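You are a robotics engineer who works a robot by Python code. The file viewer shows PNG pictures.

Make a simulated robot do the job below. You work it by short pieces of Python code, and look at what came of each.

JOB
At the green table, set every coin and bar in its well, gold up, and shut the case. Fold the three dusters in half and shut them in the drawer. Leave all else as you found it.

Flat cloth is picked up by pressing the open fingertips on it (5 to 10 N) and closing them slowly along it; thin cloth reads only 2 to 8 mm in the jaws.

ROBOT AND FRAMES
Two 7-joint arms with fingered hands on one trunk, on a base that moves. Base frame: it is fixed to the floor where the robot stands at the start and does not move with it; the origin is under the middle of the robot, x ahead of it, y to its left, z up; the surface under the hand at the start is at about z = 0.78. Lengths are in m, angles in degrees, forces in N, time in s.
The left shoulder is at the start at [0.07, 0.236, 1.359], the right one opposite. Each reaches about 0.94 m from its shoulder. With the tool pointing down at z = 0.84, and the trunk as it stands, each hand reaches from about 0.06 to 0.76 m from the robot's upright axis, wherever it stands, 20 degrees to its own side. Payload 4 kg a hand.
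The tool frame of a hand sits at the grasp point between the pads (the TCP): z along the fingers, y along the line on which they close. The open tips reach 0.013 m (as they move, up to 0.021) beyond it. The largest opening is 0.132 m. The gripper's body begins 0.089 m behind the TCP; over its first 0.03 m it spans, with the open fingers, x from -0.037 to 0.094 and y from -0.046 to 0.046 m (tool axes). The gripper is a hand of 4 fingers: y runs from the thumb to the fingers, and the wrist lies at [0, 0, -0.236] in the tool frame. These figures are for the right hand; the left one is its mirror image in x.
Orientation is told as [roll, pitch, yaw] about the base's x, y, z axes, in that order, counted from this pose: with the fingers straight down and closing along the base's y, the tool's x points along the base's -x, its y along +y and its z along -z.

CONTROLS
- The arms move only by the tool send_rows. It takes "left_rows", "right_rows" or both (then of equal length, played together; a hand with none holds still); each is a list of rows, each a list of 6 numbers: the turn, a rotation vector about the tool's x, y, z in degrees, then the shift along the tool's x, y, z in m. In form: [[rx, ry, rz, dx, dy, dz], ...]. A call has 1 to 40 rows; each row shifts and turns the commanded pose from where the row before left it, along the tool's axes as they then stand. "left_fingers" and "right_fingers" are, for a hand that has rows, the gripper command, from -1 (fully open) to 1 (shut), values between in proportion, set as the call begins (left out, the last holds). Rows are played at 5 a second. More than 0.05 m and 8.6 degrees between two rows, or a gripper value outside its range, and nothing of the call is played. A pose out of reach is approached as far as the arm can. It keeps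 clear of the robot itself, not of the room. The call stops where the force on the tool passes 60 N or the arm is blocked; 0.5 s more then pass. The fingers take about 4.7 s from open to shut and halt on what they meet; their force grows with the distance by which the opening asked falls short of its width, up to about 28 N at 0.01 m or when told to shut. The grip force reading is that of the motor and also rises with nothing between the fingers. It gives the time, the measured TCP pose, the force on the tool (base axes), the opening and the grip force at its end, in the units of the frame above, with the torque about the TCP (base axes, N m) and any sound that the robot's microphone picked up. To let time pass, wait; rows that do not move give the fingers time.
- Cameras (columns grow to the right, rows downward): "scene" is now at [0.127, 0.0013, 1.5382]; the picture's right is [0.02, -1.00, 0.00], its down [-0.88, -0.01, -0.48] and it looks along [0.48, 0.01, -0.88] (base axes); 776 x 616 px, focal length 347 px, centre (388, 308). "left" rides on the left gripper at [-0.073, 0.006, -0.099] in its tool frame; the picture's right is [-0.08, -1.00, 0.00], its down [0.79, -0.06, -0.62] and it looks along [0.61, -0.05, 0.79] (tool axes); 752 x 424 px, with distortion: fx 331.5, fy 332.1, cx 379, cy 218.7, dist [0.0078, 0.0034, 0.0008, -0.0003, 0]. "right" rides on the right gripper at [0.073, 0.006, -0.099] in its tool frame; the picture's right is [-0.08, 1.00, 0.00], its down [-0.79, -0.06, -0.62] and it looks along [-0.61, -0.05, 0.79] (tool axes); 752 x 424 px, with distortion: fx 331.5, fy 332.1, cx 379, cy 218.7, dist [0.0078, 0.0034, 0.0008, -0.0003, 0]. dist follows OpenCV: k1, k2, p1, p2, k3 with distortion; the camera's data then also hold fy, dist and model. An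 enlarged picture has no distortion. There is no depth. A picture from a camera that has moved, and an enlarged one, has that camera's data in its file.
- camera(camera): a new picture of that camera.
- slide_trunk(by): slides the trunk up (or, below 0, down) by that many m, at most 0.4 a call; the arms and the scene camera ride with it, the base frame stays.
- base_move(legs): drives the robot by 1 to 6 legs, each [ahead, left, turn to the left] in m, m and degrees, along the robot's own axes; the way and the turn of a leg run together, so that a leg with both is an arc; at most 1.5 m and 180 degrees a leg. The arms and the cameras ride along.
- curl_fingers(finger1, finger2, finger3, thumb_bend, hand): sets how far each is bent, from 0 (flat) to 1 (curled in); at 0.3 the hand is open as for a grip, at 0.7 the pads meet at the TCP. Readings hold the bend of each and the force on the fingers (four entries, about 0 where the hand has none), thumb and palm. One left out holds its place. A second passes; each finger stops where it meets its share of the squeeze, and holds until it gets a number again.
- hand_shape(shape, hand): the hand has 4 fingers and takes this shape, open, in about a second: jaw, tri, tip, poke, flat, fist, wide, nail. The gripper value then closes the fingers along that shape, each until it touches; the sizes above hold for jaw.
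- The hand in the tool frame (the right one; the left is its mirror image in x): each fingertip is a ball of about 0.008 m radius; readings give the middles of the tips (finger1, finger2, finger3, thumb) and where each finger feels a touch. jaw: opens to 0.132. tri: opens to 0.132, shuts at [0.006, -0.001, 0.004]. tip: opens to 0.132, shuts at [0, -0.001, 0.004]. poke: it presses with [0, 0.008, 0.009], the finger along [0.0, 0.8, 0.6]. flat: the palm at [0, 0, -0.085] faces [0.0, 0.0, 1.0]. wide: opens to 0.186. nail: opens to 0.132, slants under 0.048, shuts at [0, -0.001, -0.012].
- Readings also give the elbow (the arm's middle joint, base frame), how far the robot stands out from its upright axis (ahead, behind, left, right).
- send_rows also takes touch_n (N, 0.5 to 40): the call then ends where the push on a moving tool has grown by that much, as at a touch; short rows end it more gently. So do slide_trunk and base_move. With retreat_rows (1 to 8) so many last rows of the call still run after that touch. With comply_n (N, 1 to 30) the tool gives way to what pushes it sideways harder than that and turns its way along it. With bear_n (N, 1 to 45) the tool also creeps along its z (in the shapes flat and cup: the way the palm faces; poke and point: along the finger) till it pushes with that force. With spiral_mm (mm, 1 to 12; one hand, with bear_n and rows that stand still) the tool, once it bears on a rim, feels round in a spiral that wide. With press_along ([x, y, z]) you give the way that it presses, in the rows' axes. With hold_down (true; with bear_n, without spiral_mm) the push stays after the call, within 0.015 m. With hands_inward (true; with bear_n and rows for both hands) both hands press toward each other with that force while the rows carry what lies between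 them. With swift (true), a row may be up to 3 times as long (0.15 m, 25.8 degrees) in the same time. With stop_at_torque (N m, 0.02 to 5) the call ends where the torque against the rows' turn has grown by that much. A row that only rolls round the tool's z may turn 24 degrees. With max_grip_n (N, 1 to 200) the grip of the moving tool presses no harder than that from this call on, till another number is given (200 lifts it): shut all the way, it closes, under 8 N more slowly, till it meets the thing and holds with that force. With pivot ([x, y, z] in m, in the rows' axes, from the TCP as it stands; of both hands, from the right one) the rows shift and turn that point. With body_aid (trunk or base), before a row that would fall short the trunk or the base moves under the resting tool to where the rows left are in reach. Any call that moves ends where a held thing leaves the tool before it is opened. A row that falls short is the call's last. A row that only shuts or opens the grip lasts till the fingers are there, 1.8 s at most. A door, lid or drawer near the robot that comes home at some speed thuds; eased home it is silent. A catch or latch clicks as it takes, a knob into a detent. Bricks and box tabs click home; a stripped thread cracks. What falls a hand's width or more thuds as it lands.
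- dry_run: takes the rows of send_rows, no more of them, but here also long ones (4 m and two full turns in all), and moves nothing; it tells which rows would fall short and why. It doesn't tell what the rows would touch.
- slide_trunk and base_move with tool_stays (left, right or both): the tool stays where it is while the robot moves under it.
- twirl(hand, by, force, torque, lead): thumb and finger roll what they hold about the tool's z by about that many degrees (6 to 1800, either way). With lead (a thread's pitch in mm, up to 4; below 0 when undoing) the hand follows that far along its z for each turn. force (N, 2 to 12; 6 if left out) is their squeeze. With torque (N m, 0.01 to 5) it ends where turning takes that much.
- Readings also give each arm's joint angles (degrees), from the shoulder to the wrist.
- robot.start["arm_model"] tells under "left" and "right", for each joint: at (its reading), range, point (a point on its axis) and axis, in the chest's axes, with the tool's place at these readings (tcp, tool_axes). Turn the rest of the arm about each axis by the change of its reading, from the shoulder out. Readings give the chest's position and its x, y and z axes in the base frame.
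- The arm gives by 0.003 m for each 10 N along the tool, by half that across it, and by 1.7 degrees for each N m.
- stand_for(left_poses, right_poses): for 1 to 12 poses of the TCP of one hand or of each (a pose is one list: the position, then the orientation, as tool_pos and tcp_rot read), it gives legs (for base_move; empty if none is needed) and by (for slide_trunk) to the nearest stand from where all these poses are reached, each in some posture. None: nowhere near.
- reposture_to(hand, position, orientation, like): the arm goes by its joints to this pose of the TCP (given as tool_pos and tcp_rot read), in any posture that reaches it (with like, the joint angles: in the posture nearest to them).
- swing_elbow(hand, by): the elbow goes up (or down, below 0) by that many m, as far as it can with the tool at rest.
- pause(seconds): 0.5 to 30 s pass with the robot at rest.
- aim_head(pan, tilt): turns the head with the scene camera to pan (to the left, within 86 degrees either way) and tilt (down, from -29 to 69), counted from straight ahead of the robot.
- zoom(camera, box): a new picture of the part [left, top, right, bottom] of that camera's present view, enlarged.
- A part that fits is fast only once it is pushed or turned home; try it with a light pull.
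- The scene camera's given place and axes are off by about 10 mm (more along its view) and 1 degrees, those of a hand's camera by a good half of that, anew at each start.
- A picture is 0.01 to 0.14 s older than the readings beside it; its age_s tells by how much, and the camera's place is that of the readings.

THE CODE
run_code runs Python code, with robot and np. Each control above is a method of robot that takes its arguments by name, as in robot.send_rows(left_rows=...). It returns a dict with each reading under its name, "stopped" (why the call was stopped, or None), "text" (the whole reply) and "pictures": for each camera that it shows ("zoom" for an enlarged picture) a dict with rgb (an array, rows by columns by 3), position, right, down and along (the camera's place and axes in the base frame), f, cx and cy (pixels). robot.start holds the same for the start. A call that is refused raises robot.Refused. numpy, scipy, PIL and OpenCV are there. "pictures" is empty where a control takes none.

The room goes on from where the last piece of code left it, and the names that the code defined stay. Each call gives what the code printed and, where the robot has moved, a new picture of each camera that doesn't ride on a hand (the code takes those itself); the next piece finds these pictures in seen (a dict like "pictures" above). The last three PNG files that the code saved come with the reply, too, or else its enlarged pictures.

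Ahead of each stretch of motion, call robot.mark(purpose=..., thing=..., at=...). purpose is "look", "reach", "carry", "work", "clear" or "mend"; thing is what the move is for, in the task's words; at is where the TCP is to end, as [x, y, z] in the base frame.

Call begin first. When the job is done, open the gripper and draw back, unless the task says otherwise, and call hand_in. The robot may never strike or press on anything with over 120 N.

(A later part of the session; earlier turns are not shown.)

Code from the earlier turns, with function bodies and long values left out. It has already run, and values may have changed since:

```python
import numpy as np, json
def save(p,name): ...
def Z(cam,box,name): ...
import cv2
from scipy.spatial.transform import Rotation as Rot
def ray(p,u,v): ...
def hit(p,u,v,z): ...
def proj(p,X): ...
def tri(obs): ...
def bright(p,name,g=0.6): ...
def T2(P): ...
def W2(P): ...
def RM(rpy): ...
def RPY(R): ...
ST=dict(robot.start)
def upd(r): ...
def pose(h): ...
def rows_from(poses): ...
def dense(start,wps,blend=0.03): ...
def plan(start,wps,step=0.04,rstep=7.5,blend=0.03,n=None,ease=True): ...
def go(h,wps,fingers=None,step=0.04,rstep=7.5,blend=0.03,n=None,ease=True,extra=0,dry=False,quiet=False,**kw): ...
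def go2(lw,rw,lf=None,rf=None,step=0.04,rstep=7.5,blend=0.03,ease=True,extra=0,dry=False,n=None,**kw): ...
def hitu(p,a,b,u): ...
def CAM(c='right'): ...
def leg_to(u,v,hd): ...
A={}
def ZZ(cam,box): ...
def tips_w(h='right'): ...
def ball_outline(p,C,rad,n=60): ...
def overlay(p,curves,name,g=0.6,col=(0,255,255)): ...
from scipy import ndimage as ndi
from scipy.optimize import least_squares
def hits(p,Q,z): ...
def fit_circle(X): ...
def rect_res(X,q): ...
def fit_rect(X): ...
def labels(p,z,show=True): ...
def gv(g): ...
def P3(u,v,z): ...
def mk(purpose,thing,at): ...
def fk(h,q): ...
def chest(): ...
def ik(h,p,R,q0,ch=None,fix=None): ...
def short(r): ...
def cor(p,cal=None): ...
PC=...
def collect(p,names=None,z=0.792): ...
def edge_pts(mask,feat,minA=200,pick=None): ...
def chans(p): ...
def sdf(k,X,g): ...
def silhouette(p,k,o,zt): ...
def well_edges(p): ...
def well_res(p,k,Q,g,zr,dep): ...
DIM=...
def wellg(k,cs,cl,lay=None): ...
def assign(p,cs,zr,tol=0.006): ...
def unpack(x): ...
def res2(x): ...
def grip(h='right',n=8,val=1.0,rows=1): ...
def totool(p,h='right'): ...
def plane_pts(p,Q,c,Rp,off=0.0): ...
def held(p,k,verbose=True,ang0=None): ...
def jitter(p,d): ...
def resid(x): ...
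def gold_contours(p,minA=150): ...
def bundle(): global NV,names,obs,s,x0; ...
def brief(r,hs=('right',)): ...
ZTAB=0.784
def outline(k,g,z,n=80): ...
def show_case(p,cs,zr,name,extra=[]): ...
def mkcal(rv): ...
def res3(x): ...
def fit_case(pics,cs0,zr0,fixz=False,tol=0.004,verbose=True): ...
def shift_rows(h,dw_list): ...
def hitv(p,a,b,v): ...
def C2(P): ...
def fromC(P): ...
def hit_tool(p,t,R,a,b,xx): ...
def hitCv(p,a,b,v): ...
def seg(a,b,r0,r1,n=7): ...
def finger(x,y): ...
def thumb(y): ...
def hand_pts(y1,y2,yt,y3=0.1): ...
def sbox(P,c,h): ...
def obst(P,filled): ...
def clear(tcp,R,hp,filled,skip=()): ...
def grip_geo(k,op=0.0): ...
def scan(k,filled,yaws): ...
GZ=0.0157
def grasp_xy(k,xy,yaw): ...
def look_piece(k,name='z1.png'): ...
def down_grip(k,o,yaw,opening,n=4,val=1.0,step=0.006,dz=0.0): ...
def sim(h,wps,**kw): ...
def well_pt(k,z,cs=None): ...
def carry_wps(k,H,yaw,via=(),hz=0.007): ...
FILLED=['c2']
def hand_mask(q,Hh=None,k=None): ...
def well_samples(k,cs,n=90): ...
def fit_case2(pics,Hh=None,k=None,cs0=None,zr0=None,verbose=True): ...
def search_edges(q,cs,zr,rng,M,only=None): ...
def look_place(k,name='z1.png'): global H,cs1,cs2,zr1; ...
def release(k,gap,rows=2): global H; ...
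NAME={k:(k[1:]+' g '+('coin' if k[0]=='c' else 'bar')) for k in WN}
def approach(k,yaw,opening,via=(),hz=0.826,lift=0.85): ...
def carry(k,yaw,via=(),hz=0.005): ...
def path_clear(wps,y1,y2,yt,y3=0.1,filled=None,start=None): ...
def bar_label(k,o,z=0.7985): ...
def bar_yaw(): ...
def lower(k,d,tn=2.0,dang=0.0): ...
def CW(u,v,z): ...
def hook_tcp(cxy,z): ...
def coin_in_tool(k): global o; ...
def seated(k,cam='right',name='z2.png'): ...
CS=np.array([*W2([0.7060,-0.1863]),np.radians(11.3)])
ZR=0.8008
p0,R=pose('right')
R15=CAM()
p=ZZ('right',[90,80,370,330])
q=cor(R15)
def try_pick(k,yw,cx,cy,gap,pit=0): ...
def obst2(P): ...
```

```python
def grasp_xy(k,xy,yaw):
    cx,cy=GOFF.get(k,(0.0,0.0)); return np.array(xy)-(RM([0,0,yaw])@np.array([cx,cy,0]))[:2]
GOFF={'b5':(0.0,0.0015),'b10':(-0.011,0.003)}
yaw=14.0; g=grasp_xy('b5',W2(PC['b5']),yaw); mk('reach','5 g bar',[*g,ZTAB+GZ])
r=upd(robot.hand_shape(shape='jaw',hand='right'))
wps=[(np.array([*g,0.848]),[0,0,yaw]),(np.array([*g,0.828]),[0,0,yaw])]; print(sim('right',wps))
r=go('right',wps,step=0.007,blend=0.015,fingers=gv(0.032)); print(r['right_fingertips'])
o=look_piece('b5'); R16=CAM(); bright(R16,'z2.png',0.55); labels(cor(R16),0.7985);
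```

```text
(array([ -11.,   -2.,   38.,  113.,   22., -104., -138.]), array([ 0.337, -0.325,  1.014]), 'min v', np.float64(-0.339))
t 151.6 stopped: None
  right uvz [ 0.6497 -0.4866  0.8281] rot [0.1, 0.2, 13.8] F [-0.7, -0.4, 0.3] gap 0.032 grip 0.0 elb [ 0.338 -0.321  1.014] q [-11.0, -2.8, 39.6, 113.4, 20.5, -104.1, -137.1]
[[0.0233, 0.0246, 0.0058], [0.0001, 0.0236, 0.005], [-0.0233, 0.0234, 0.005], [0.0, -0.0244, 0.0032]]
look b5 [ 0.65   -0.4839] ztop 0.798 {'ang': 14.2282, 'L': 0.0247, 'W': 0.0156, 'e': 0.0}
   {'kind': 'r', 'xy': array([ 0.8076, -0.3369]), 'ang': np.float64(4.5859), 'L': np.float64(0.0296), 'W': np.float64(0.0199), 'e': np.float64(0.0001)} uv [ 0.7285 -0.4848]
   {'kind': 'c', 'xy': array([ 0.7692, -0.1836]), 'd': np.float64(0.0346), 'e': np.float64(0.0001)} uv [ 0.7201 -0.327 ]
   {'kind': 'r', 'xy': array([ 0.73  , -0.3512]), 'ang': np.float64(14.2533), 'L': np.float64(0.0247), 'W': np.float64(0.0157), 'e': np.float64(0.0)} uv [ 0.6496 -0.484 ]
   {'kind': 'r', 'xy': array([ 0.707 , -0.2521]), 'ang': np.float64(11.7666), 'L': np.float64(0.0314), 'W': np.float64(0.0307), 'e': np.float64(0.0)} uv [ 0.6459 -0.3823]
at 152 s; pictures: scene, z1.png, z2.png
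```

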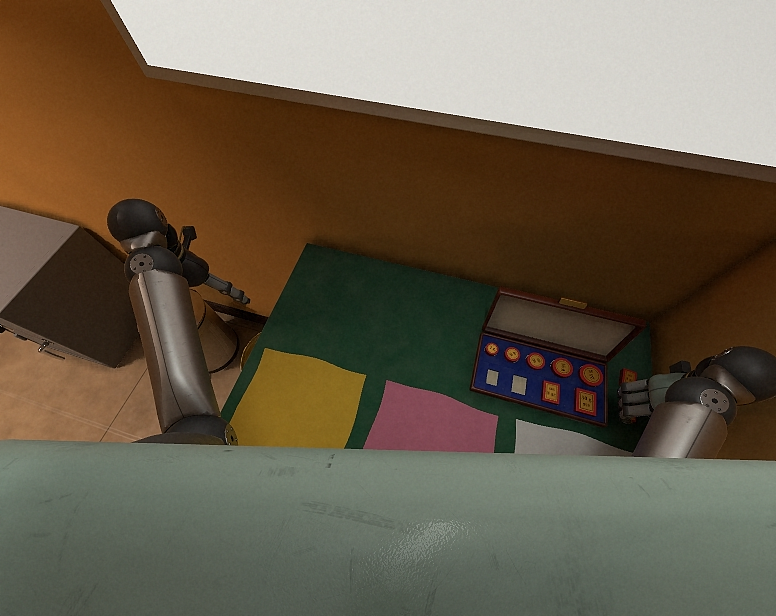

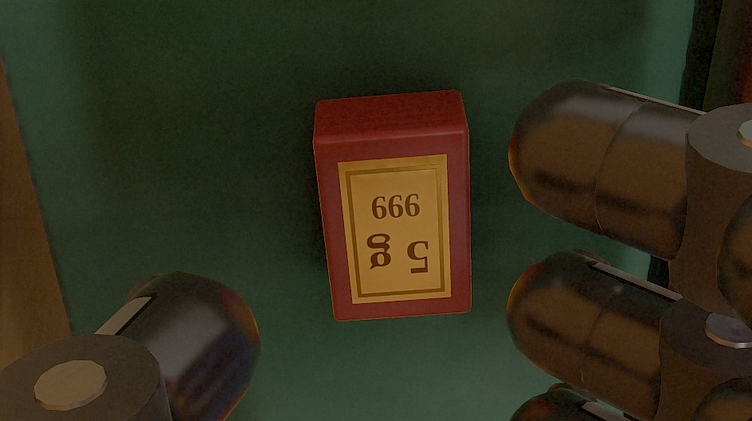

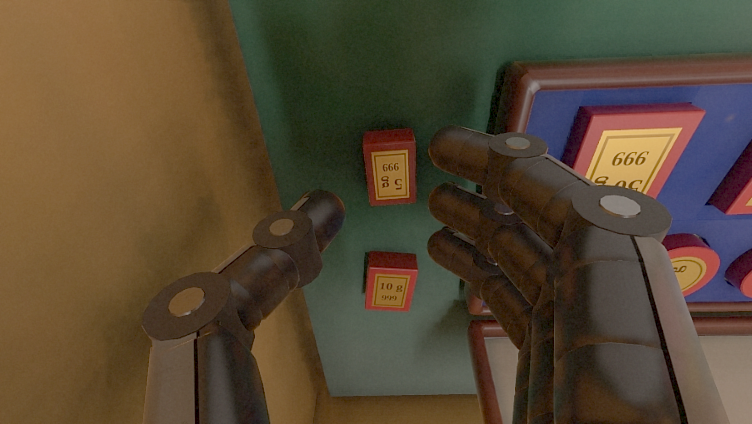

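```python
PC['b10']=(0.7285,-0.4848)
def low_grip(k,o,yaw,n,short_by,cl=0.0150):
    Rg=RM([0,0,yaw])@Rot.from_euler('x',-1.2,degrees=True).as_matrix(); g=grasp_xy(k,o['xy'],yaw); z=ZTAB+cl
    r=go('right',[(np.array([*g,z+0.014]),Rg),(np.array([*g,z]),Rg)],step=0.005,blend=0.004,touch_n=3)
    if r['stopped'] and r['right_tool_pos'][2]>z+0.0012: return None
    r=grip(n=n,val=gv(DIM[k][1]-short_by)); print(r.get('right_touch'))
    p=ZZ('right',[260,115,510,256]); bright(p,'z1.png'); return held(p,k)
bar_label('b5',o); yaw=14.2
H=low_grip('b5',o,yaw,7,0.006)
```

```text
b5 (np.float64(0.024587565162298222), np.float64(0.015533162789074576))
t 153.5 stopped: None
  right uvz [ 0.6501 -0.4854  0.7988] rot [0.7, 0.0, 14.2] F [-1.4, -0.4, 1.5] gap 0.032 grip 0.1 elb [ 0.343 -0.307  1.013] q [-9.5, -5.1, 41.5, 109.1, 19.9, -99.4, -139.5]
t 154.8 stopped: None
  right uvz [ 0.6502 -0.4853  0.799 ] rot [0.7, 0.0, 14.3] F [-0.4, -0.2, 1.0] gap 0.0185 grip 7.5 elb [ 0.343 -0.307  1.013] q [-9.5, -5.1, 41.5, 109.2, 19.9, -99.4, -139.5]
  ff [0.1, 3.3, 0.8, 0.1, 4.1, 0.0] [[0.023, 0.0148, 0.0038], [0.0, 0.0192, 0.0054], [-0.0231, 0.0154, 0.0051], [0.0005, -0.017, 0.0034]]
[None, [-0.0003, 0.0127, 0.0053], [-0.0165, 0.0117, 0.0045], [-0.0007, -0.0087, 0.0031]]
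held b5 top-tcp uvz [-0.0002  0.0021 -0.0005] bot uvz [ 0.6501 -0.4841  0.7846] normal uv deg [-0.7  3.6] ang 13.9 res 2e-05 0.01054
at 155 s; pictures: scene, z1.png
```

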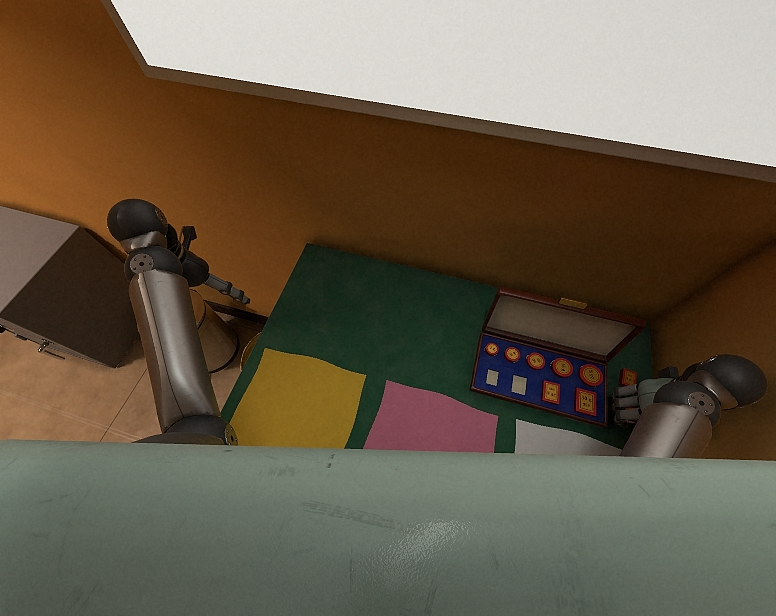

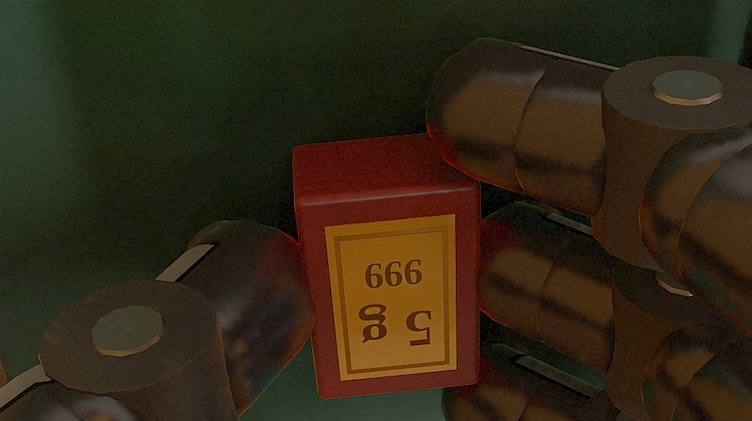

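```python
def carry_bar(k,pitch=0.0,roll=-1.2,via=(),zc=0.845,step=0.025,first=None):
    yaw=bar_yaw(); p0,R=pose('right'); Rn=RM([0,0,yaw])@Rot.from_euler('xy',[roll,pitch],degrees=True).as_matrix(); off=Rn@R.T@(H['bot']-p0); tgt=well_pt(k,ZR+0.006)-off
    wps=[(np.array([p0[0],p0[1],zc]) if first is None else first,None)]+list(via)+[(np.array([tgt[0],tgt[1],zc]),Rn),(tgt,Rn)]
    t=short(go('right',wps,dry=True))
    if 'every row' not in t: print(t); return None
    mk('carry',NAME[k],tgt-[0,0,0.006]); r=go('right',wps,step=step,rstep=5,blend=0.018,extra=1); print(r['right_finger forces'],r.get('right_touch'))
    if not r['stopped']: return look_place(k)
d=carry_bar('b5')
```

```text
t 157.8 stopped: stopped in row 13 (right hand): the held thing left the tool; the commanded pose is now the measured one
  right uvz [ 0.6437 -0.2207  0.8466] rot [1.3, -0.2, 12.4] F [-0.4, 0.0, 0.4] gap 0.0165 grip 0.1 elb [ 0.316 -0.36   1.021] q [-17.5, 6.5, -9.0, 123.4, 17.9, -104.9, -83.0]
  !! stopped in row 13 (right hand): the held thing left the tool; the commanded pose is now the measured one
[0.0, 0.1, 0.0, 0.0, 0.1, 0.0] None
at 158 s; pictures: scene
```

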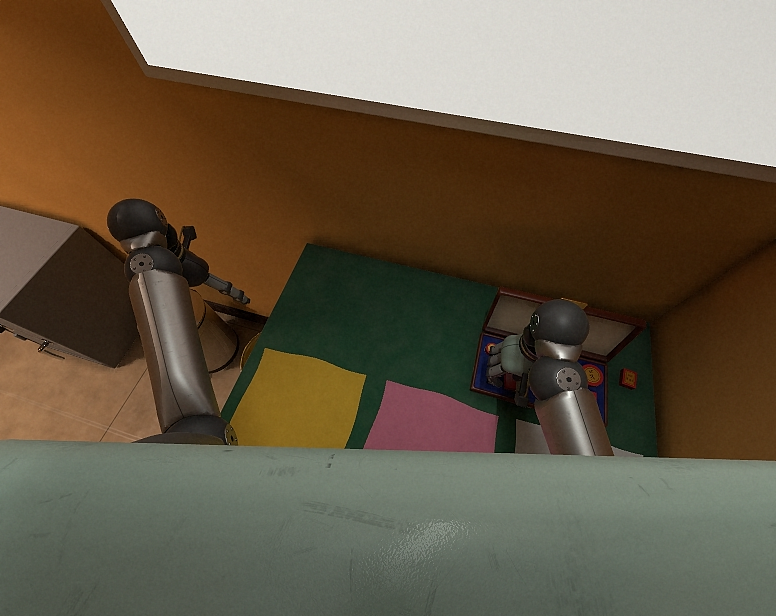

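```python
R17=CAM(); bright(R17,'z2.png',0.55)
p=ZZ('right',[200,0,560,203]); bright(p,'z3.png',0.5)
p=ZZ('scene',[455,320,585,423]); bright(p,'z1.png',0.6)
```

```text
at 158 s; pictures: z2.png, z3.png, z1.png
```

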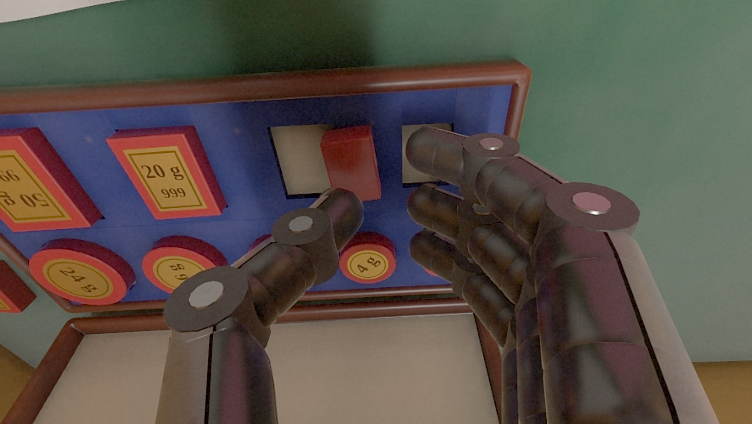

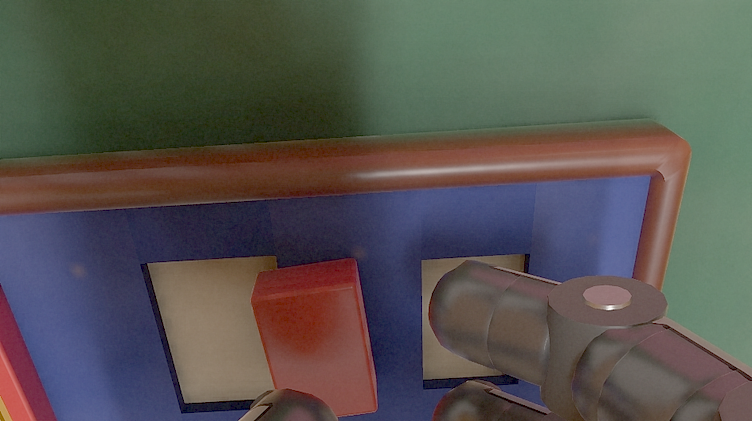

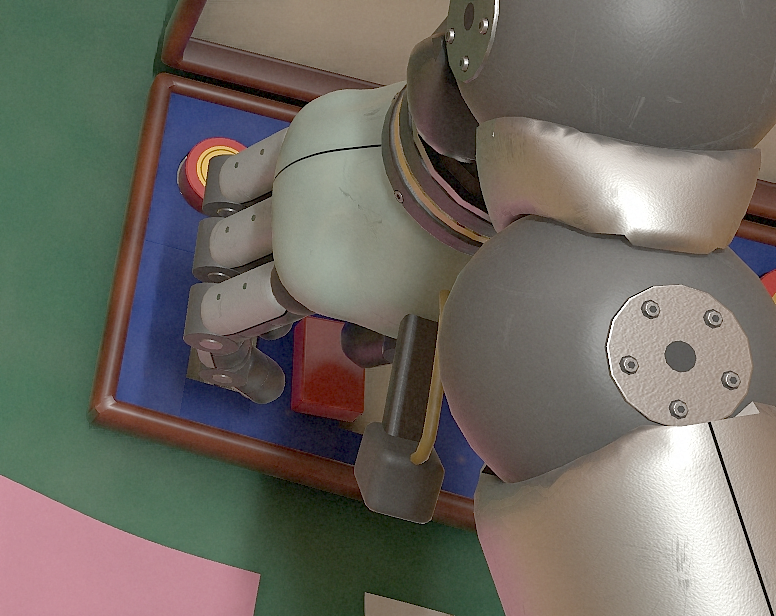

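```python
def box_pts(dim): 
    return np.array([[a*dim[0]/2,b*dim[1]/2,c*dim[2]/2] for a in (1,-1) for b in (1,-1) for c in (1,-1)])
BD=(0.032,0.022,0.014)
def fit_box(pics,c0,R0_,free=(1,1,1,1,1,1),name='z1.png',masks=True,dim=BD):
    """silhouette fit of the red bar"""
    data=[]
    for p in pics:
        q=cor(p); Rr,G,Bb=chans(p); m=ndi.binary_fill_holes((Rr>1.75*G+1)&(Rr>1.5*Bb)&(Rr>10)|(((G-Bb)/(Rr+1)>0.3)&(Rr>40)&(Bb<0.25*Rr)))
        m=cv2.morphologyEx(m.astype(np.uint8),cv2.MORPH_OPEN,np.ones((5,5),np.uint8)); e=edge_pts(m,Rr-np.maximum(G,Bb)*1.4,pick=proj(q,c0))
        S=e[0][0][::2]; M=hand_mask(q); S=S[M[S[:,1].astype(int),S[:,0].astype(int)]==0]; data.append((q,S))
    fr=np.array(free,bool)
    def ps(y):
        x=np.zeros(6); x[fr]=y; return c0+x[:3],Rot.from_rotvec(x[3:]).as_matrix()@R0_
    def f(y):
        c,R=ps(y); out=[]
        for q,S in data:
            U=proj(q,(box_pts(np.array(dim)-0.0004))@R.T+c); hl=U[cv2.convexHull(U.astype(np.float32),returnPoints=False)[:,0]]; e_=np.roll(hl,-1,0)-hl; n_=np.stack([e_[:,1],-e_[:,0]],1); n_/=np.linalg.norm(n_,axis=1)[:,None]
            n_*=np.sign(np.sum(n_*(hl-hl.mean(0)),1))[:,None]; out.append(np.max(np.einsum('ijk,jk->ij',S[:,None,:]-hl[None],n_),1)*0.13/q['f'])
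        return np.concatenate(out+[y*np.array([0.01]*3+[2e-4]*3)[fr]])
    y=np.zeros(fr.sum())
    for fs in (2e-3,5e-4,2e-4): s_=least_squares(f,y,loss='cauchy',f_scale=fs,x_scale=np.array([1e-3]*3+[0.05]*3)[fr]); y=s_.x
    c,R=ps(y); q,S=data[0]; U=proj(q,box_pts(dim)@R.T+c); E=[U[[i,j]] for i in range(8) for j in range(i) if bin(i^j).count('1')==1]; overlay(pics[0],E,name,0.5)
    Rc_=Rot.from_rotvec([0,0,-CS[2]]).as_matrix(); print('box C',C2(c),'long axis',Rc_@R[:,0],'width axis',Rc_@R[:,1],'res',np.median(np.abs(s_.fun)).round(5),len(S)); return c,R
RC=Rot.from_rotvec([0,0,CS[2]]).as_matrix()
p=ZZ('right',[270,105,450,207]); c0=hit(cor(R17),351,165,0.8153)-[0,0,0.007]
bc,bR=fit_box([p],c0,RC); bc2,bR2=fit_box([p],c0,RC,free=(1,1,0,0,0,1),name='z2.png')
def pinch_pose(mid,theta,yaw_rel=0.0,roll=-2.8):
    """TCP pose with the middle between the pinch tips at mid; theta>0 leans the wrist toward the robot"""
    R=RC@Rot.from_euler('z',yaw_rel,degrees=True).as_matrix()@RM([0,-theta,0])@Rot.from_euler('x',roll,degrees=True).as_matrix()
    return np.array(mid)-R@np.array([0,0,0.0042]),R
mid=bc2+[0,0,0.0035]
for th in (45,52,56,-25,-30,-35,-40):
    P_=pinch_pose(mid,th); hp,_=hand_pts(0.1,0.02,-0.021,0.1); PP=C2(P_[0]+hp[:,:3]@P_[1].T); d_={a:float((v-hp[:,3]).min()) for a,v in obst2(PP).items()}; ks=sorted(d_,key=d_.get)[:3]
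    print(th,' '.join(f'{a}:{d_[a]*1000:.1f}' for a in ks),'table',round(((PP[:,2]-hp[:,3]).min()-ZTAB)*1000,1),short(go('right',[(P_[0]+[0,0,0.02],P_[1]),P_],dry=True)),sim('right',[P_]))
```

```text
box C [-0.0637 -0.0482  0.8083] long axis [ 0.996   0.0878 -0.0185] width axis [-0.0876  0.9961  0.0123] res 2e-05 415
box C [-0.0637 -0.0482  0.8083] long axis [0.9959 0.09   0.    ] width axis [-0.09    0.9959  0.    ] res 5e-05 415
45 case:-2.3 b20:26.0 c8:40.7 table 17.7 every row is in reach (array([-32.,  32., -40., 121.,  50., -37., -73.]), array([ 0.281, -0.504,  1.088]), 'min v', np.float64(-0.505))
52 case:-2.3 b20:24.3 c8:40.7 table 13.9 every row is in reach (array([-31.,  33., -46., 117.,  57., -28., -71.]), array([ 0.29 , -0.507,  1.087]), 'min v', np.float64(-0.513))
56 case:-2.3 b20:23.4 c8:40.6 table 6.3 every row is in reach (array([-29.,  33., -49., 114.,  60., -22., -70.]), array([ 0.294, -0.505,  1.085]), 'min v', np.float64(-0.516))
-25 case:-2.5 lid:25.8 b20:30.1 table 17.7 right hand would fall short: row 3, 4, 5 (row 3: joint 6 at its end (1 is at the shoulder); short by 0.003 m and 4.0 degrees; another posture of the arm reaches the last pose; with body_aid the robot looks for a place from which the rows are in reach) (array([  -3.,    1.,    1.,  101.,   18., -123.,  -93.]), array([ 0.393, -0.31 ,  1.011]), 'min v', np.float64(-0.352))
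-30 case:-2.4 lid:10.5 b20:29.4 table 17.8 right hand would fall short: row 3, 4, 5 (row 3: joint 6 at its end (1 is at the shoulder); short by 0.004 m and 7.0 degrees; another posture of the arm reaches the last pose; with body_aid the robot looks for a place from which the rows are in reach) (array([   0.,    1.,    2.,   96.,   17., -126.,  -93.]), array([ 0.411, -0.306,  1.013]), 'min v', np.float64(-0.352))
-35 lid:-4.9 case:-2.4 c2:25.6 table 17.8 right hand would fall short: row 3, 4, 5, 6 (row 3: joint 6 at its end (1 is at the shoulder); short by 0.003 m and 6.0 degrees; another posture of the arm reaches the last pose; with body_aid the robot looks for a place from which the rows are in reach) (array([   3.,    1.,    2.,   91.,   17., -129.,  -94.]), array([ 0.427, -0.302,  1.015]), 'min v', np.float64(-0.353))
-40 lid:-20.0 case:-2.4 c2:21.3 table 17.8 right hand would fall short: row 3, 4, 5, 6, 7 (row 3: joint 6 at its end (1 is at the shoulder); short by 0.003 m and 6.0 degrees; another posture of the arm reaches the last pose; with body_aid the robot looks for a place from which the rows are in reach) (array([   6.,    1.,    3.,   86.,   17., -132.,  -94.]), array([ 0.444, -0.298,  1.018]), 'min v', np.float64(-0.353))
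at 158 s; pictures: scene, z1.png, z2.png
```

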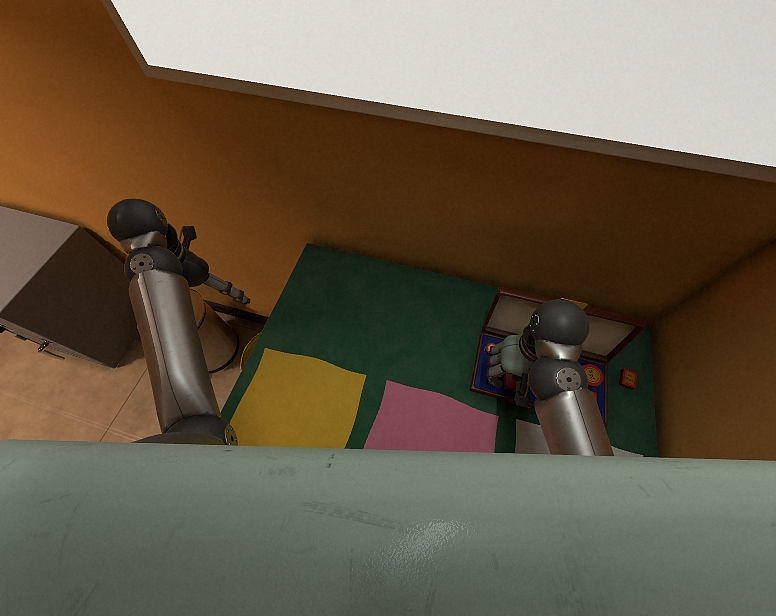

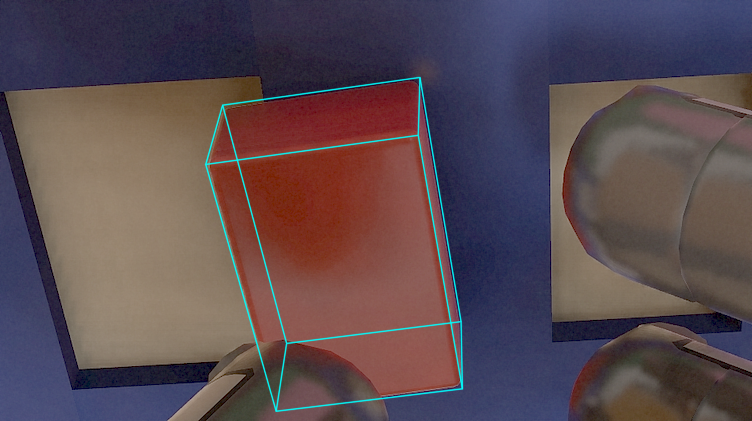

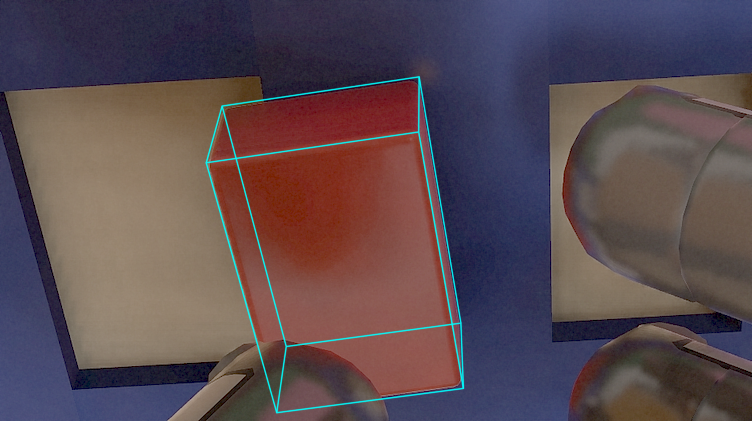

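```python
def chest_at(u,v,hd,z=1.3585):
    return np.array([*W2([u,v])+0.004*np.array([np.cos(np.radians(hd)),np.sin(np.radians(hd))]),z]),Rot.from_euler('z',hd,degrees=True).as_matrix()
def simc(h,ch,poses,q=None,start=None,via_chest=True):
    q=np.array(ST[h+'_joint angles'] if q is None else q,float); st=start or pose(h); c0,C0=chest(); out=[]
    if via_chest:
        a0=np.degrees(np.arctan2(C0[1,0],C0[0,0])); a1=np.degrees(np.arctan2(ch[1][1,0],ch[1][0,0]))
        for t in np.linspace(0,1,12): q,e,el=ik(h,st[0],st[1],q,(c0+(ch[0]-c0)*t,Rot.from_euler('z',a0+(a1-a0)*t,degrees=True).as_matrix()))
    for P_ in poses:
        els=[];qs=[];es=[]
        for p,R in plan(st,[P_],0.02,4)[1:]: q,e,el=ik(h,p,R,q,ch); els.append(el); qs.append(q.copy()); es.append(e)
        st=(np.array(P_[0]),P_[1] if np.ndim(P_[1])==2 else RM(P_[1])); qs=np.array(qs)
        print('   q',np.round(q),'elb',np.round(el,3),'minv',np.array(els)[:,1].min().round(3),'j6min',qs[:,5].min().round(),'j2min',qs[:,1].min().round(),'err',round(max(es),4))
    return q
print(T2(ST['robot x, y, heading'][:2]))
seq=[pinch_pose(mid,53,5),pinch_pose(mid,-30,0),(P3(0.7175,-0.488,0.80),[0,0,14])]
for nm,ch in dict(up=chest_at(0.249,-0.0997,26.2,1.455),back=chest_at(0.13,-0.0997,26.2),backsq=chest_at(0.14,-0.09,11),back2=chest_at(0.12,-0.08,18)).items():
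    print(nm); simc('right',ch,seq)
```

```text
[ 0.249  -0.0998]
up
   q [-41.  -1.  -4.  99.   9.  -5. -86.] elb [ 0.18  -0.353  1.172] minv -0.353 j6min -87.0 j2min -3.0 err 0.0
   q [   2.   -5.   13.   79.   -2. -110.  -83.] elb [ 0.415 -0.274  1.11 ] minv -0.353 j6min -110.0 j2min -6.0 err 0.0
   q [  -1.    1.   44.   83.  -14.  -83. -108.] elb [ 0.403 -0.333  1.108] minv -0.333 j6min -109.0 j2min -5.0 err 0.0
back
   q [-31.  -6.   5. 112.   1. -28. -91.] elb [ 0.107 -0.313  1.045] minv -0.326 j6min -104.0 j2min -7.0 err 0.0
   q [  20.    0.   10.   71.    5. -121.  -88.] elb [ 0.405 -0.276  1.044] minv -0.312 j6min -121.0 j2min -6.0 err 0.0
   q [  14.   10.   36.   78.   -3.  -95. -112.] elb [ 0.382 -0.357  1.036] minv -0.357 j6min -120.0 j2min 1.0 err 0.0
backsq
   q [-22.   6. -15. 106.   7. -31. -87.] elb [ 0.112 -0.355  1.026] minv -0.355 j6min -103.0 j2min -1.0 err 0.0
   q [  30.   -7.   -2.   56.    3. -116.  -85.] elb [ 0.409 -0.282  1.076] minv -0.354 j6min -116.0 j2min -7.0 err 0.0
   q [  23.    8.   17.   67.   -7.  -92. -105.] elb [ 0.375 -0.381  1.057] minv -0.381 j6min -115.0 j2min -6.0 err 0.0
back2
   q [-25.  -5.   3. 108.  -3. -30. -93.] elb [ 0.101 -0.288  1.031] minv -0.306 j6min -103.0 j2min -6.0 err 0.0
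   q [  28.   -2.    3.   59.    6. -117.  -89.] elb [ 0.407 -0.273  1.067] minv -0.287 j6min -117.0 j2min -6.0 err 0.0
   q [  22.   11.   26.   68.   -3.  -92. -110.] elb [ 0.38  -0.366  1.056] minv -0.366 j6min -117.0 j2min -1.0 err 0.0
at 158 s; pictures: none, as the robot has not moved
```

```python
mk('mend','5 g bar',pinch_pose(mid,53,5)[0])
r=upd(robot.slide_trunk(by=0.098,tool_stays='right')); brief(r); print(r['chest position'])
for th in (53,-30,-34):
    P_=pinch_pose(mid,th,5 if th>0 else 0); print(th,short(go('right',[(P_[0]+[0,0,0.02],P_[1]),P_],dry=True)),sim('right',[P_]))
P1=pinch_pose(mid,53,5); P2=pinch_pose(mid+[0,0,0.008],-30,0); print(short(go('right',[P1,P2,P1,P2],dry=True,rstep=25)))
```

```text
t 159.8 stopped: None
  right uvz [ 0.6435 -0.2211  0.8467] rot [1.4, -0.2, 12.3] F [-0.7, -0.4, 0.5] gap 0.0165 grip 0.2 elb [ 0.301 -0.325  1.119] q [-18.5, 0.0, -5.3, 108.0, 19.5, -88.7, -90.8]
[0.2659, -0.0471, 1.4579]
53 every row is in reach (array([-41.,  -4.,  -1.,  98.,   6.,  -4., -89.]), array([ 0.176, -0.336,  1.175]), 'min v', np.float64(-0.336))
-30 every row is in reach (array([   3.,   -2.,    5.,   78.,   16., -110.,  -96.]), array([ 0.42 , -0.286,  1.113]), 'min v', np.float64(-0.32))
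-34 every row is in reach (array([   5.,   -2.,    6.,   73.,   16., -112.,  -96.]), array([ 0.437, -0.284,  1.116]), 'min v', np.float64(-0.32))
every row is in reach
at 160 s; pictures: scene
```

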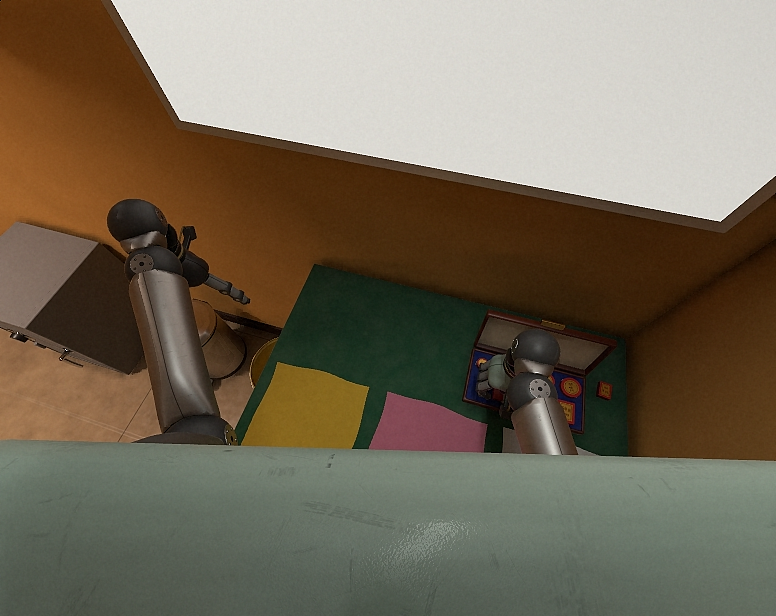

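```python
r=upd(robot.hand_shape(shape='tip',hand='right'))
Pp=pinch_pose(mid+[0,0,0.024],53,5.1)
r=go('right',[Pp],rstep=3.4,fingers=gv(0.034)); print(r['right_fingertips'])
R18=CAM(); bright(R18,'z2.png',0.55)
px=proj(cor(R18),bc2); print(px); p=ZZ('right',[px[0]-110,px[1]-62,px[0]+110,px[1]+62]); bright(p,'z3.png',0.5)
bc3,bR3=fit_box([p],bc2,bR2,free=(1,1,1,0,0,1))
```

```text
t 164.4 stopped: None
  right uvz [ 0.6391 -0.2352  0.8387] rot [2.5, -52.7, 16.6] F [-0.6, 0.1, 0.3] gap 0.0345 grip 0.0 elb [ 0.17  -0.358  1.183] q [-43.2, -0.5, -5.0, 104.1, 10.0, -8.0, -86.7]
[[0.0231, 0.1024, -0.0118], [-0.0009, 0.026, 0.0054], [-0.0232, 0.0999, -0.0103], [-0.0003, -0.0266, 0.0025]]
[379.5642 138.4945]
box C [-0.0969 -0.0487  0.8179] long axis [0.3438 0.939  0.    ] width axis [-0.939   0.3438  0.    ] res 0.00319 787
at 164 s; pictures: scene, z2.png, z3.png, z1.png
```

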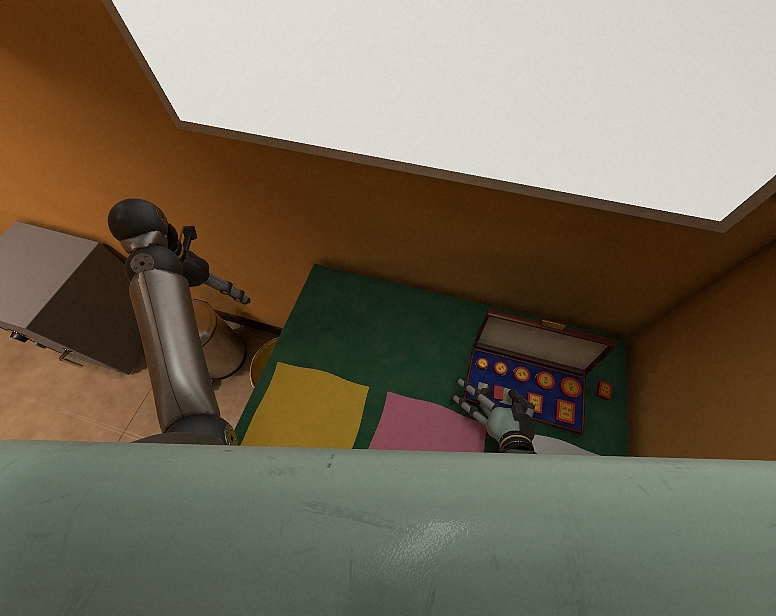

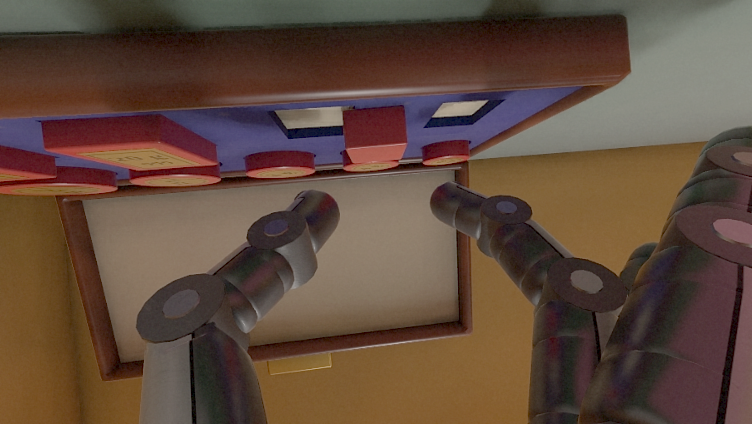

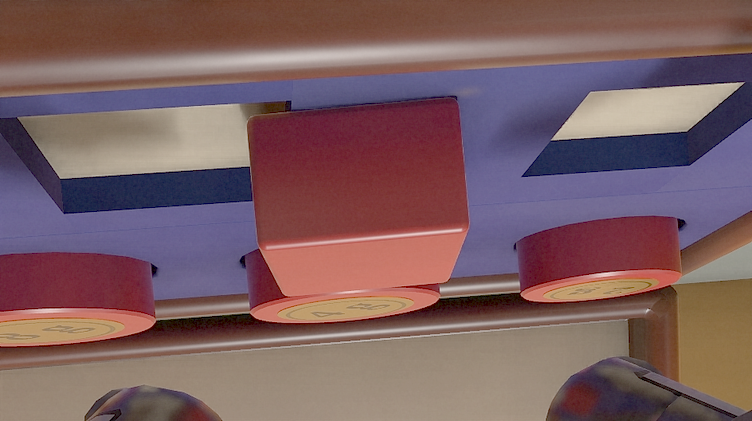

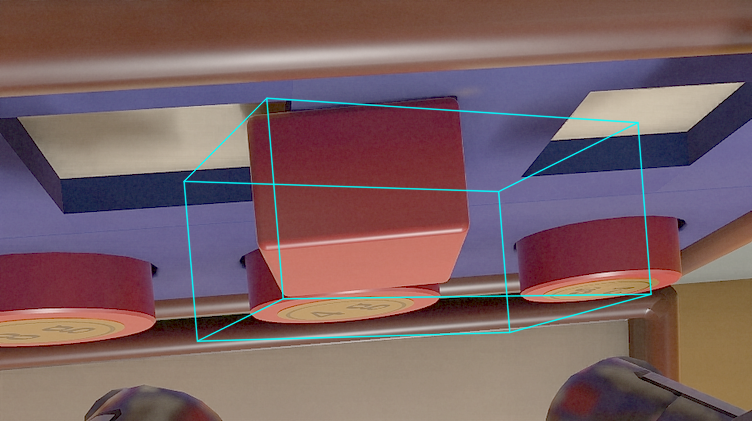

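```python
def fit_corners(p,pts,c0,R0_,free=(1,1,1,0,0,1),name='z1.png',dim=BD):
    q=cor(p); fr=np.array(free,bool); S=np.array([s_ for s_,_ in pts])*np.array(dim)/2; U=np.array([u for _,u in pts],float)
    def ps(y):
        x=np.zeros(6); x[fr]=y; return c0+x[:3],Rot.from_rotvec(x[3:]).as_matrix()@R0_
    s_=least_squares(lambda y:(proj(q,S@ps(y)[1].T+ps(y)[0])-U).ravel(),np.zeros(fr.sum()),x_scale=np.array([1e-3]*3+[0.05]*3)[fr]); c,R=ps(s_.x)
    V=proj(q,box_pts(dim)@R.T+c); overlay(p,[V[[i,j]] for i in range(8) for j in range(i) if bin(i^j).count('1')==1],name,0.5)
    print('box C',C2(c),'long',RC.T@R[:,0],'width',RC.T@R[:,1],'rms px',np.sqrt(np.mean(s_.fun**2)).round(1)); return c,R
bc3,bR3=fit_corners(p,[((-1,-1,-1),(247,116)),((-1,1,-1),(458,95)),((-1,-1,1),(259,251)),((-1,1,1),(471,230)),((1,-1,1),(283,297)),((1,1,1),(450,281))],bc2,bR2)
```

```text
box C [-0.0592 -0.0493  0.8068] long [0.9966 0.0825 0.    ] width [-0.0825  0.9966  0.    ] rms px 1.3
at 164 s; pictures: z1.png
```

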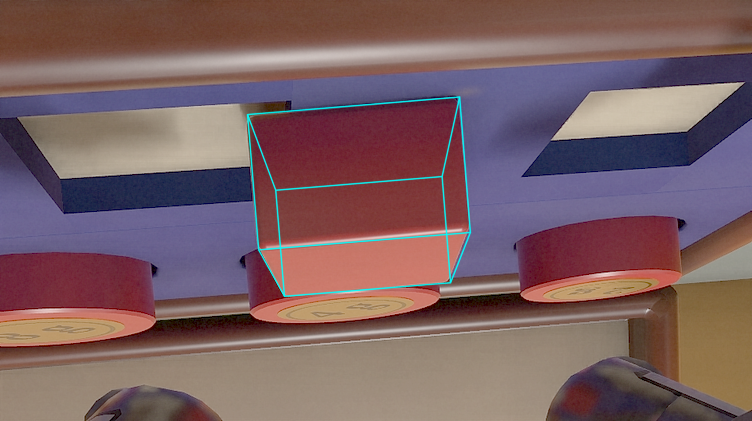

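```python
mid=bc3+RC@np.array([-0.0015,0,0.003]); P1=pinch_pose(mid,53,4.8)
r=go('right',[(P1[0]+[0,0,0.012],P1[1]),P1],step=0.005,blend=0.004,touch_n=2.5)
if not r['stopped'] or r['right_tool_pos'][2]<P1[0][2]+0.001:
    r=grip(n=3,val=1.0); print(r.get('right_touch'))
p=ZZ('right',[270,125,490,249]); bright(p,'z3.png',0.5); tw=tips_w(); print(C2(np.array(tw)))
```

```text
t 166.3 stopped: None
  right uvz [ 0.6431 -0.2366  0.8126] rot [2.5, -53.2, 16.6] F [-0.5, -0.4, 0.3] gap 0.0345 grip 0.0 elb [ 0.183 -0.356  1.173] q [-40.2, -0.2, -4.7, 97.8, 9.7, -4.3, -85.6]
t 168.2 stopped: None
  right uvz [ 0.643  -0.2366  0.8126] rot [2.5, -53.1, 16.6] F [-0.7, -0.2, 0.5] gap 0.0205 grip 2.4 elb [ 0.183 -0.356  1.173] q [-40.2, -0.2, -4.7, 97.8, 9.7, -4.4, -85.6]
  ff [0.0, 2.4, 0.0, 0.0, 2.3, 0.1] [[0.0238, 0.0979, -0.0073], [0.0011, 0.0208, 0.0047], [-0.0223, 0.0989, -0.0078], [-0.0006, -0.0146, 0.0031]]
[None, [-0.0002, 0.0152, 0.0042], None, [0.0003, -0.0067, 0.004]]
[[-0.0957  0.0449  0.8005]
 [-0.0629 -0.0289  0.8094]
 [-0.0687  0.0484  0.8377]
 [-0.0586 -0.0641  0.8108]]
at 168 s; pictures: scene, z3.png
```

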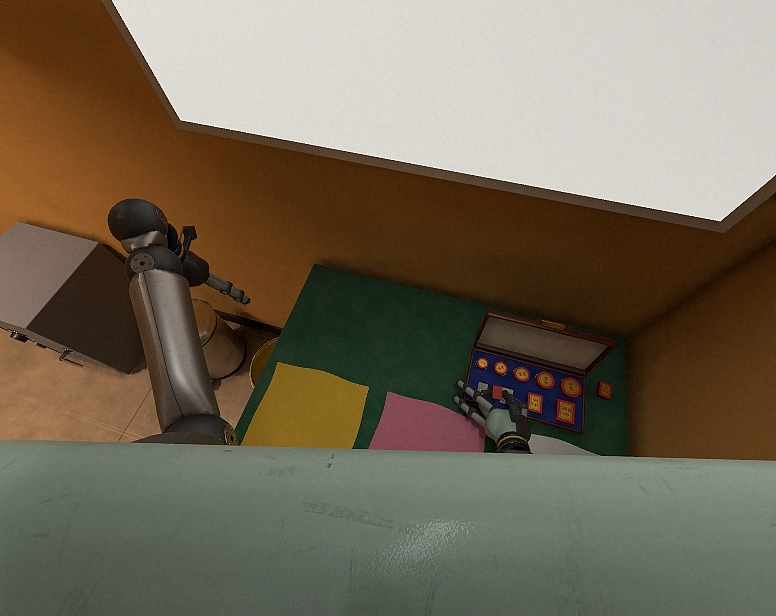

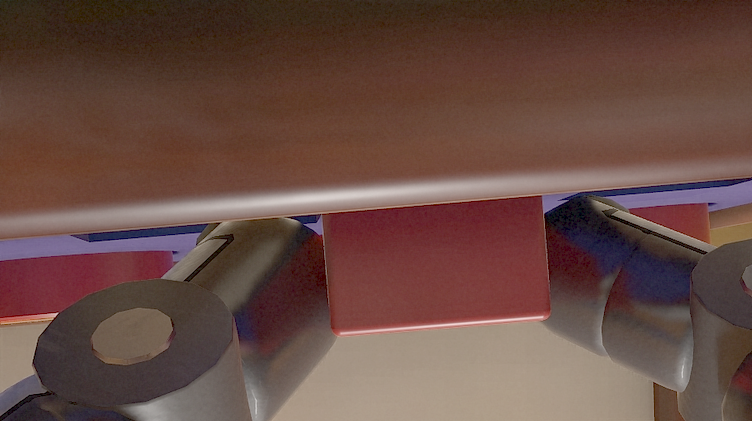

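```python
def stroke(m0,m1,th0,th1,y0,y1,hfun,n=12,roll=-2.8):
    P=[]
    for s_ in (1-np.cos(np.linspace(0,np.pi,n+1)))/2*0.35+np.linspace(0,1,n+1)*0.65:
        m=m0+(m1-m0)*s_; m[2]=m0[2]+hfun(abs(th1-th0)*s_); P.append(pinch_pose(m,th0+(th1-th0)*s_,y0+(y1-y0)*s_,roll))
    return P
t,R=pose('right'); m0=t+R@np.array([0,0,0.0042]); m1=CW(-0.068,-0.0435,0)
hf=lambda ph: (16*np.sin(np.radians(min(ph+8,58)))+10*np.cos(np.radians(min(ph+8,58)))-10+2.5)/1000*min(1,ph/4+0.0)
P=stroke(m0,m1,53.1,-31,5.2,0,hf,n=13); P[0]=(t,R); rows=rows_from(P); print(np.abs(np.array(rows)[:,:3]).max())
mk('mend','5 g bar',P[-1][0]-[0,0,0.004])
r=upd(robot.send_rows(right_rows=rows)); brief(r); print(r['right_finger forces'],r.get('right_touch'))
p=ZZ('right',[270,125,490,249]); bright(p,'z3.png',0.5); R19=CAM(); bright(R19,'z2.png',0.55); tw=tips_w(); print(C2(np.array(tw)))
```

```text
7.7206951332380696
t 171.2 stopped: None
  right uvz [ 0.6409 -0.2304  0.825 ] rot [3.1, 31.0, 11.5] F [-0.1, -0.1, 0.2] gap 0.0195 grip 3.0 elb [ 0.411 -0.272  1.112] q [1.5, -5.2, 11.6, 81.2, 0.2, -112.1, -84.8]
[0.0, 2.8, 0.1, 0.0, 2.8, 0.0] [None, [-0.0001, 0.0163, 0.005], None, [0.0006, -0.0061, 0.0041]]
[[-0.0808  0.0465  0.8443]
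 [-0.0674 -0.0215  0.8215]
 [-0.0416  0.0478  0.8202]
 [-0.0679 -0.0574  0.822 ]]
at 171 s; pictures: scene, z3.png, z2.png
```

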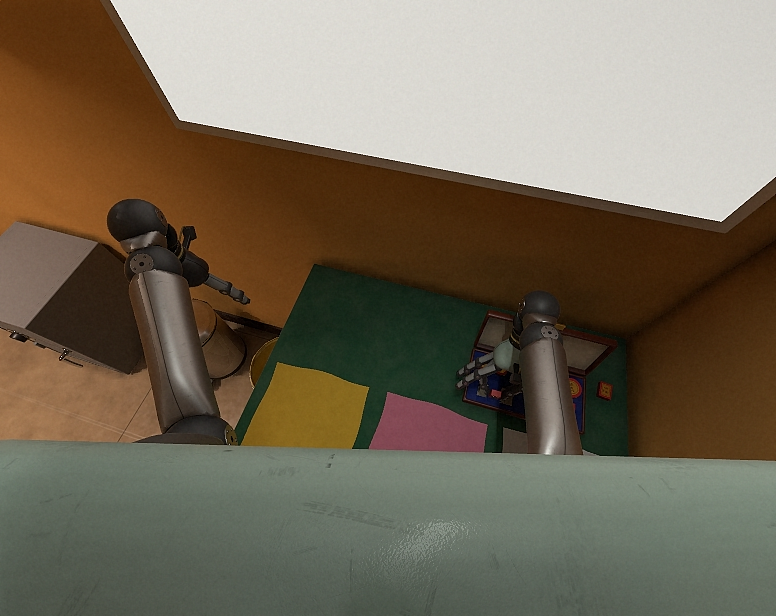

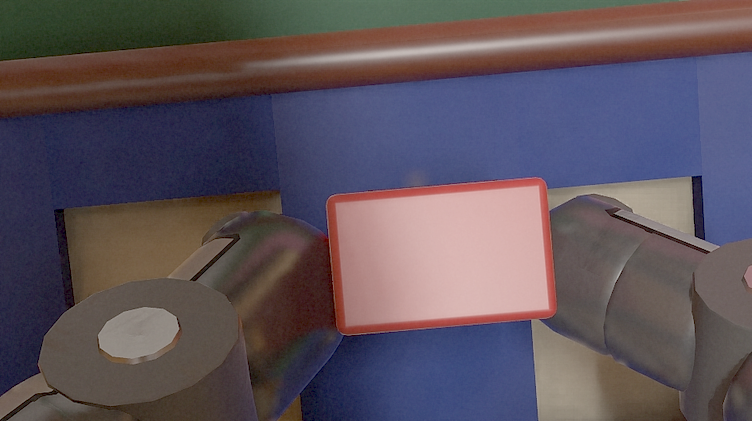

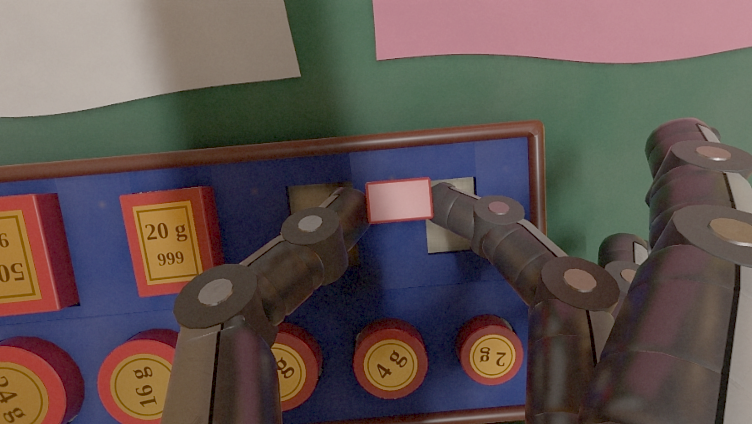

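```python
r=upd(robot.send_rows(right_rows=shift_rows('right',[[0,0,-0.001]]*7),touch_n=1.0)); brief(r); print(r['right_finger forces'],r.get('right_touch'),C2(np.array(tips_w()))[[1,3]])
p=ZZ('right',[270,125,490,249]); bright(p,'z3.png',0.5)
```

```text
t 173.0 stopped: stopped in row 6 (right hand): the force on the tool changed by as much as was asked; the commanded pose now lies on the row's line, as far along as the tool got
  right uvz [ 0.6402 -0.2301  0.8206] rot [3.1, 30.8, 11.4] F [-0.2, -0.2, 0.8] gap 0.0195 grip 3.2 elb [ 0.411 -0.272  1.112] q [1.5, -5.2, 11.6, 80.4, 0.1, -111.3, -84.7]
  !! stopped in row 6 (right hand): the force on the tool changed by as much as was asked; the commanded pose now lies on the row's line, as far along as the tool got
[0.0, 2.7, 0.0, 0.1, 2.9, 0.0] [None, [0.0, 0.0168, 0.005], None, [0.0003, -0.0072, 0.0041]] [[-0.0681 -0.0212  0.8171]
 [-0.0687 -0.057   0.8176]]
at 173 s; pictures: scene, z3.png
```

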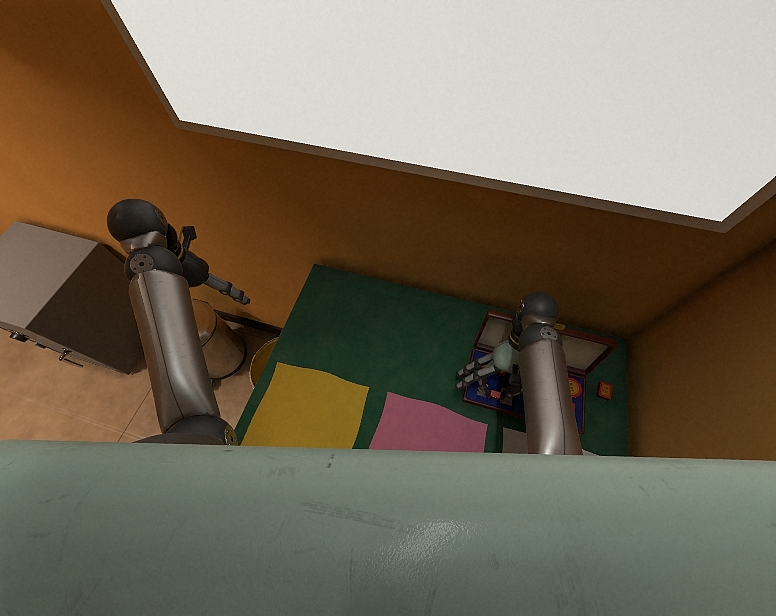

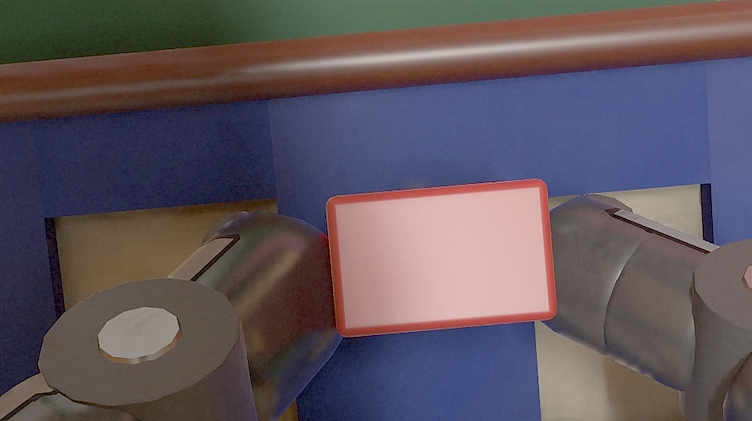

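```python
r=upd(robot.send_rows(right_rows=[[0.]*6]*3,right_fingers=gv(0.037))); brief(r); print(r['right_finger forces'],r['right_fingertips'])
p=ZZ('right',[290,130,510,254]); bright(p,'z3.png',0.5)
```

```text
t 175.1 stopped: None
  right uvz [ 0.64   -0.23    0.8205] rot [3.1, 30.8, 11.4] F [-0.4, 0.1, 0.4] gap 0.036 grip 0.0 elb [ 0.411 -0.272  1.112] q [1.5, -5.2, 11.6, 80.4, 0.1, -111.3, -84.7]
[0.1, 0.0, 0.0, 0.0, 0.0, 0.0] [[0.0224, 0.0992, -0.009], [0.0005, 0.0264, 0.0049], [-0.023, 0.1016, -0.0121], [0.0, -0.0285, 0.0044]]
at 175 s; pictures: scene, z3.png
```

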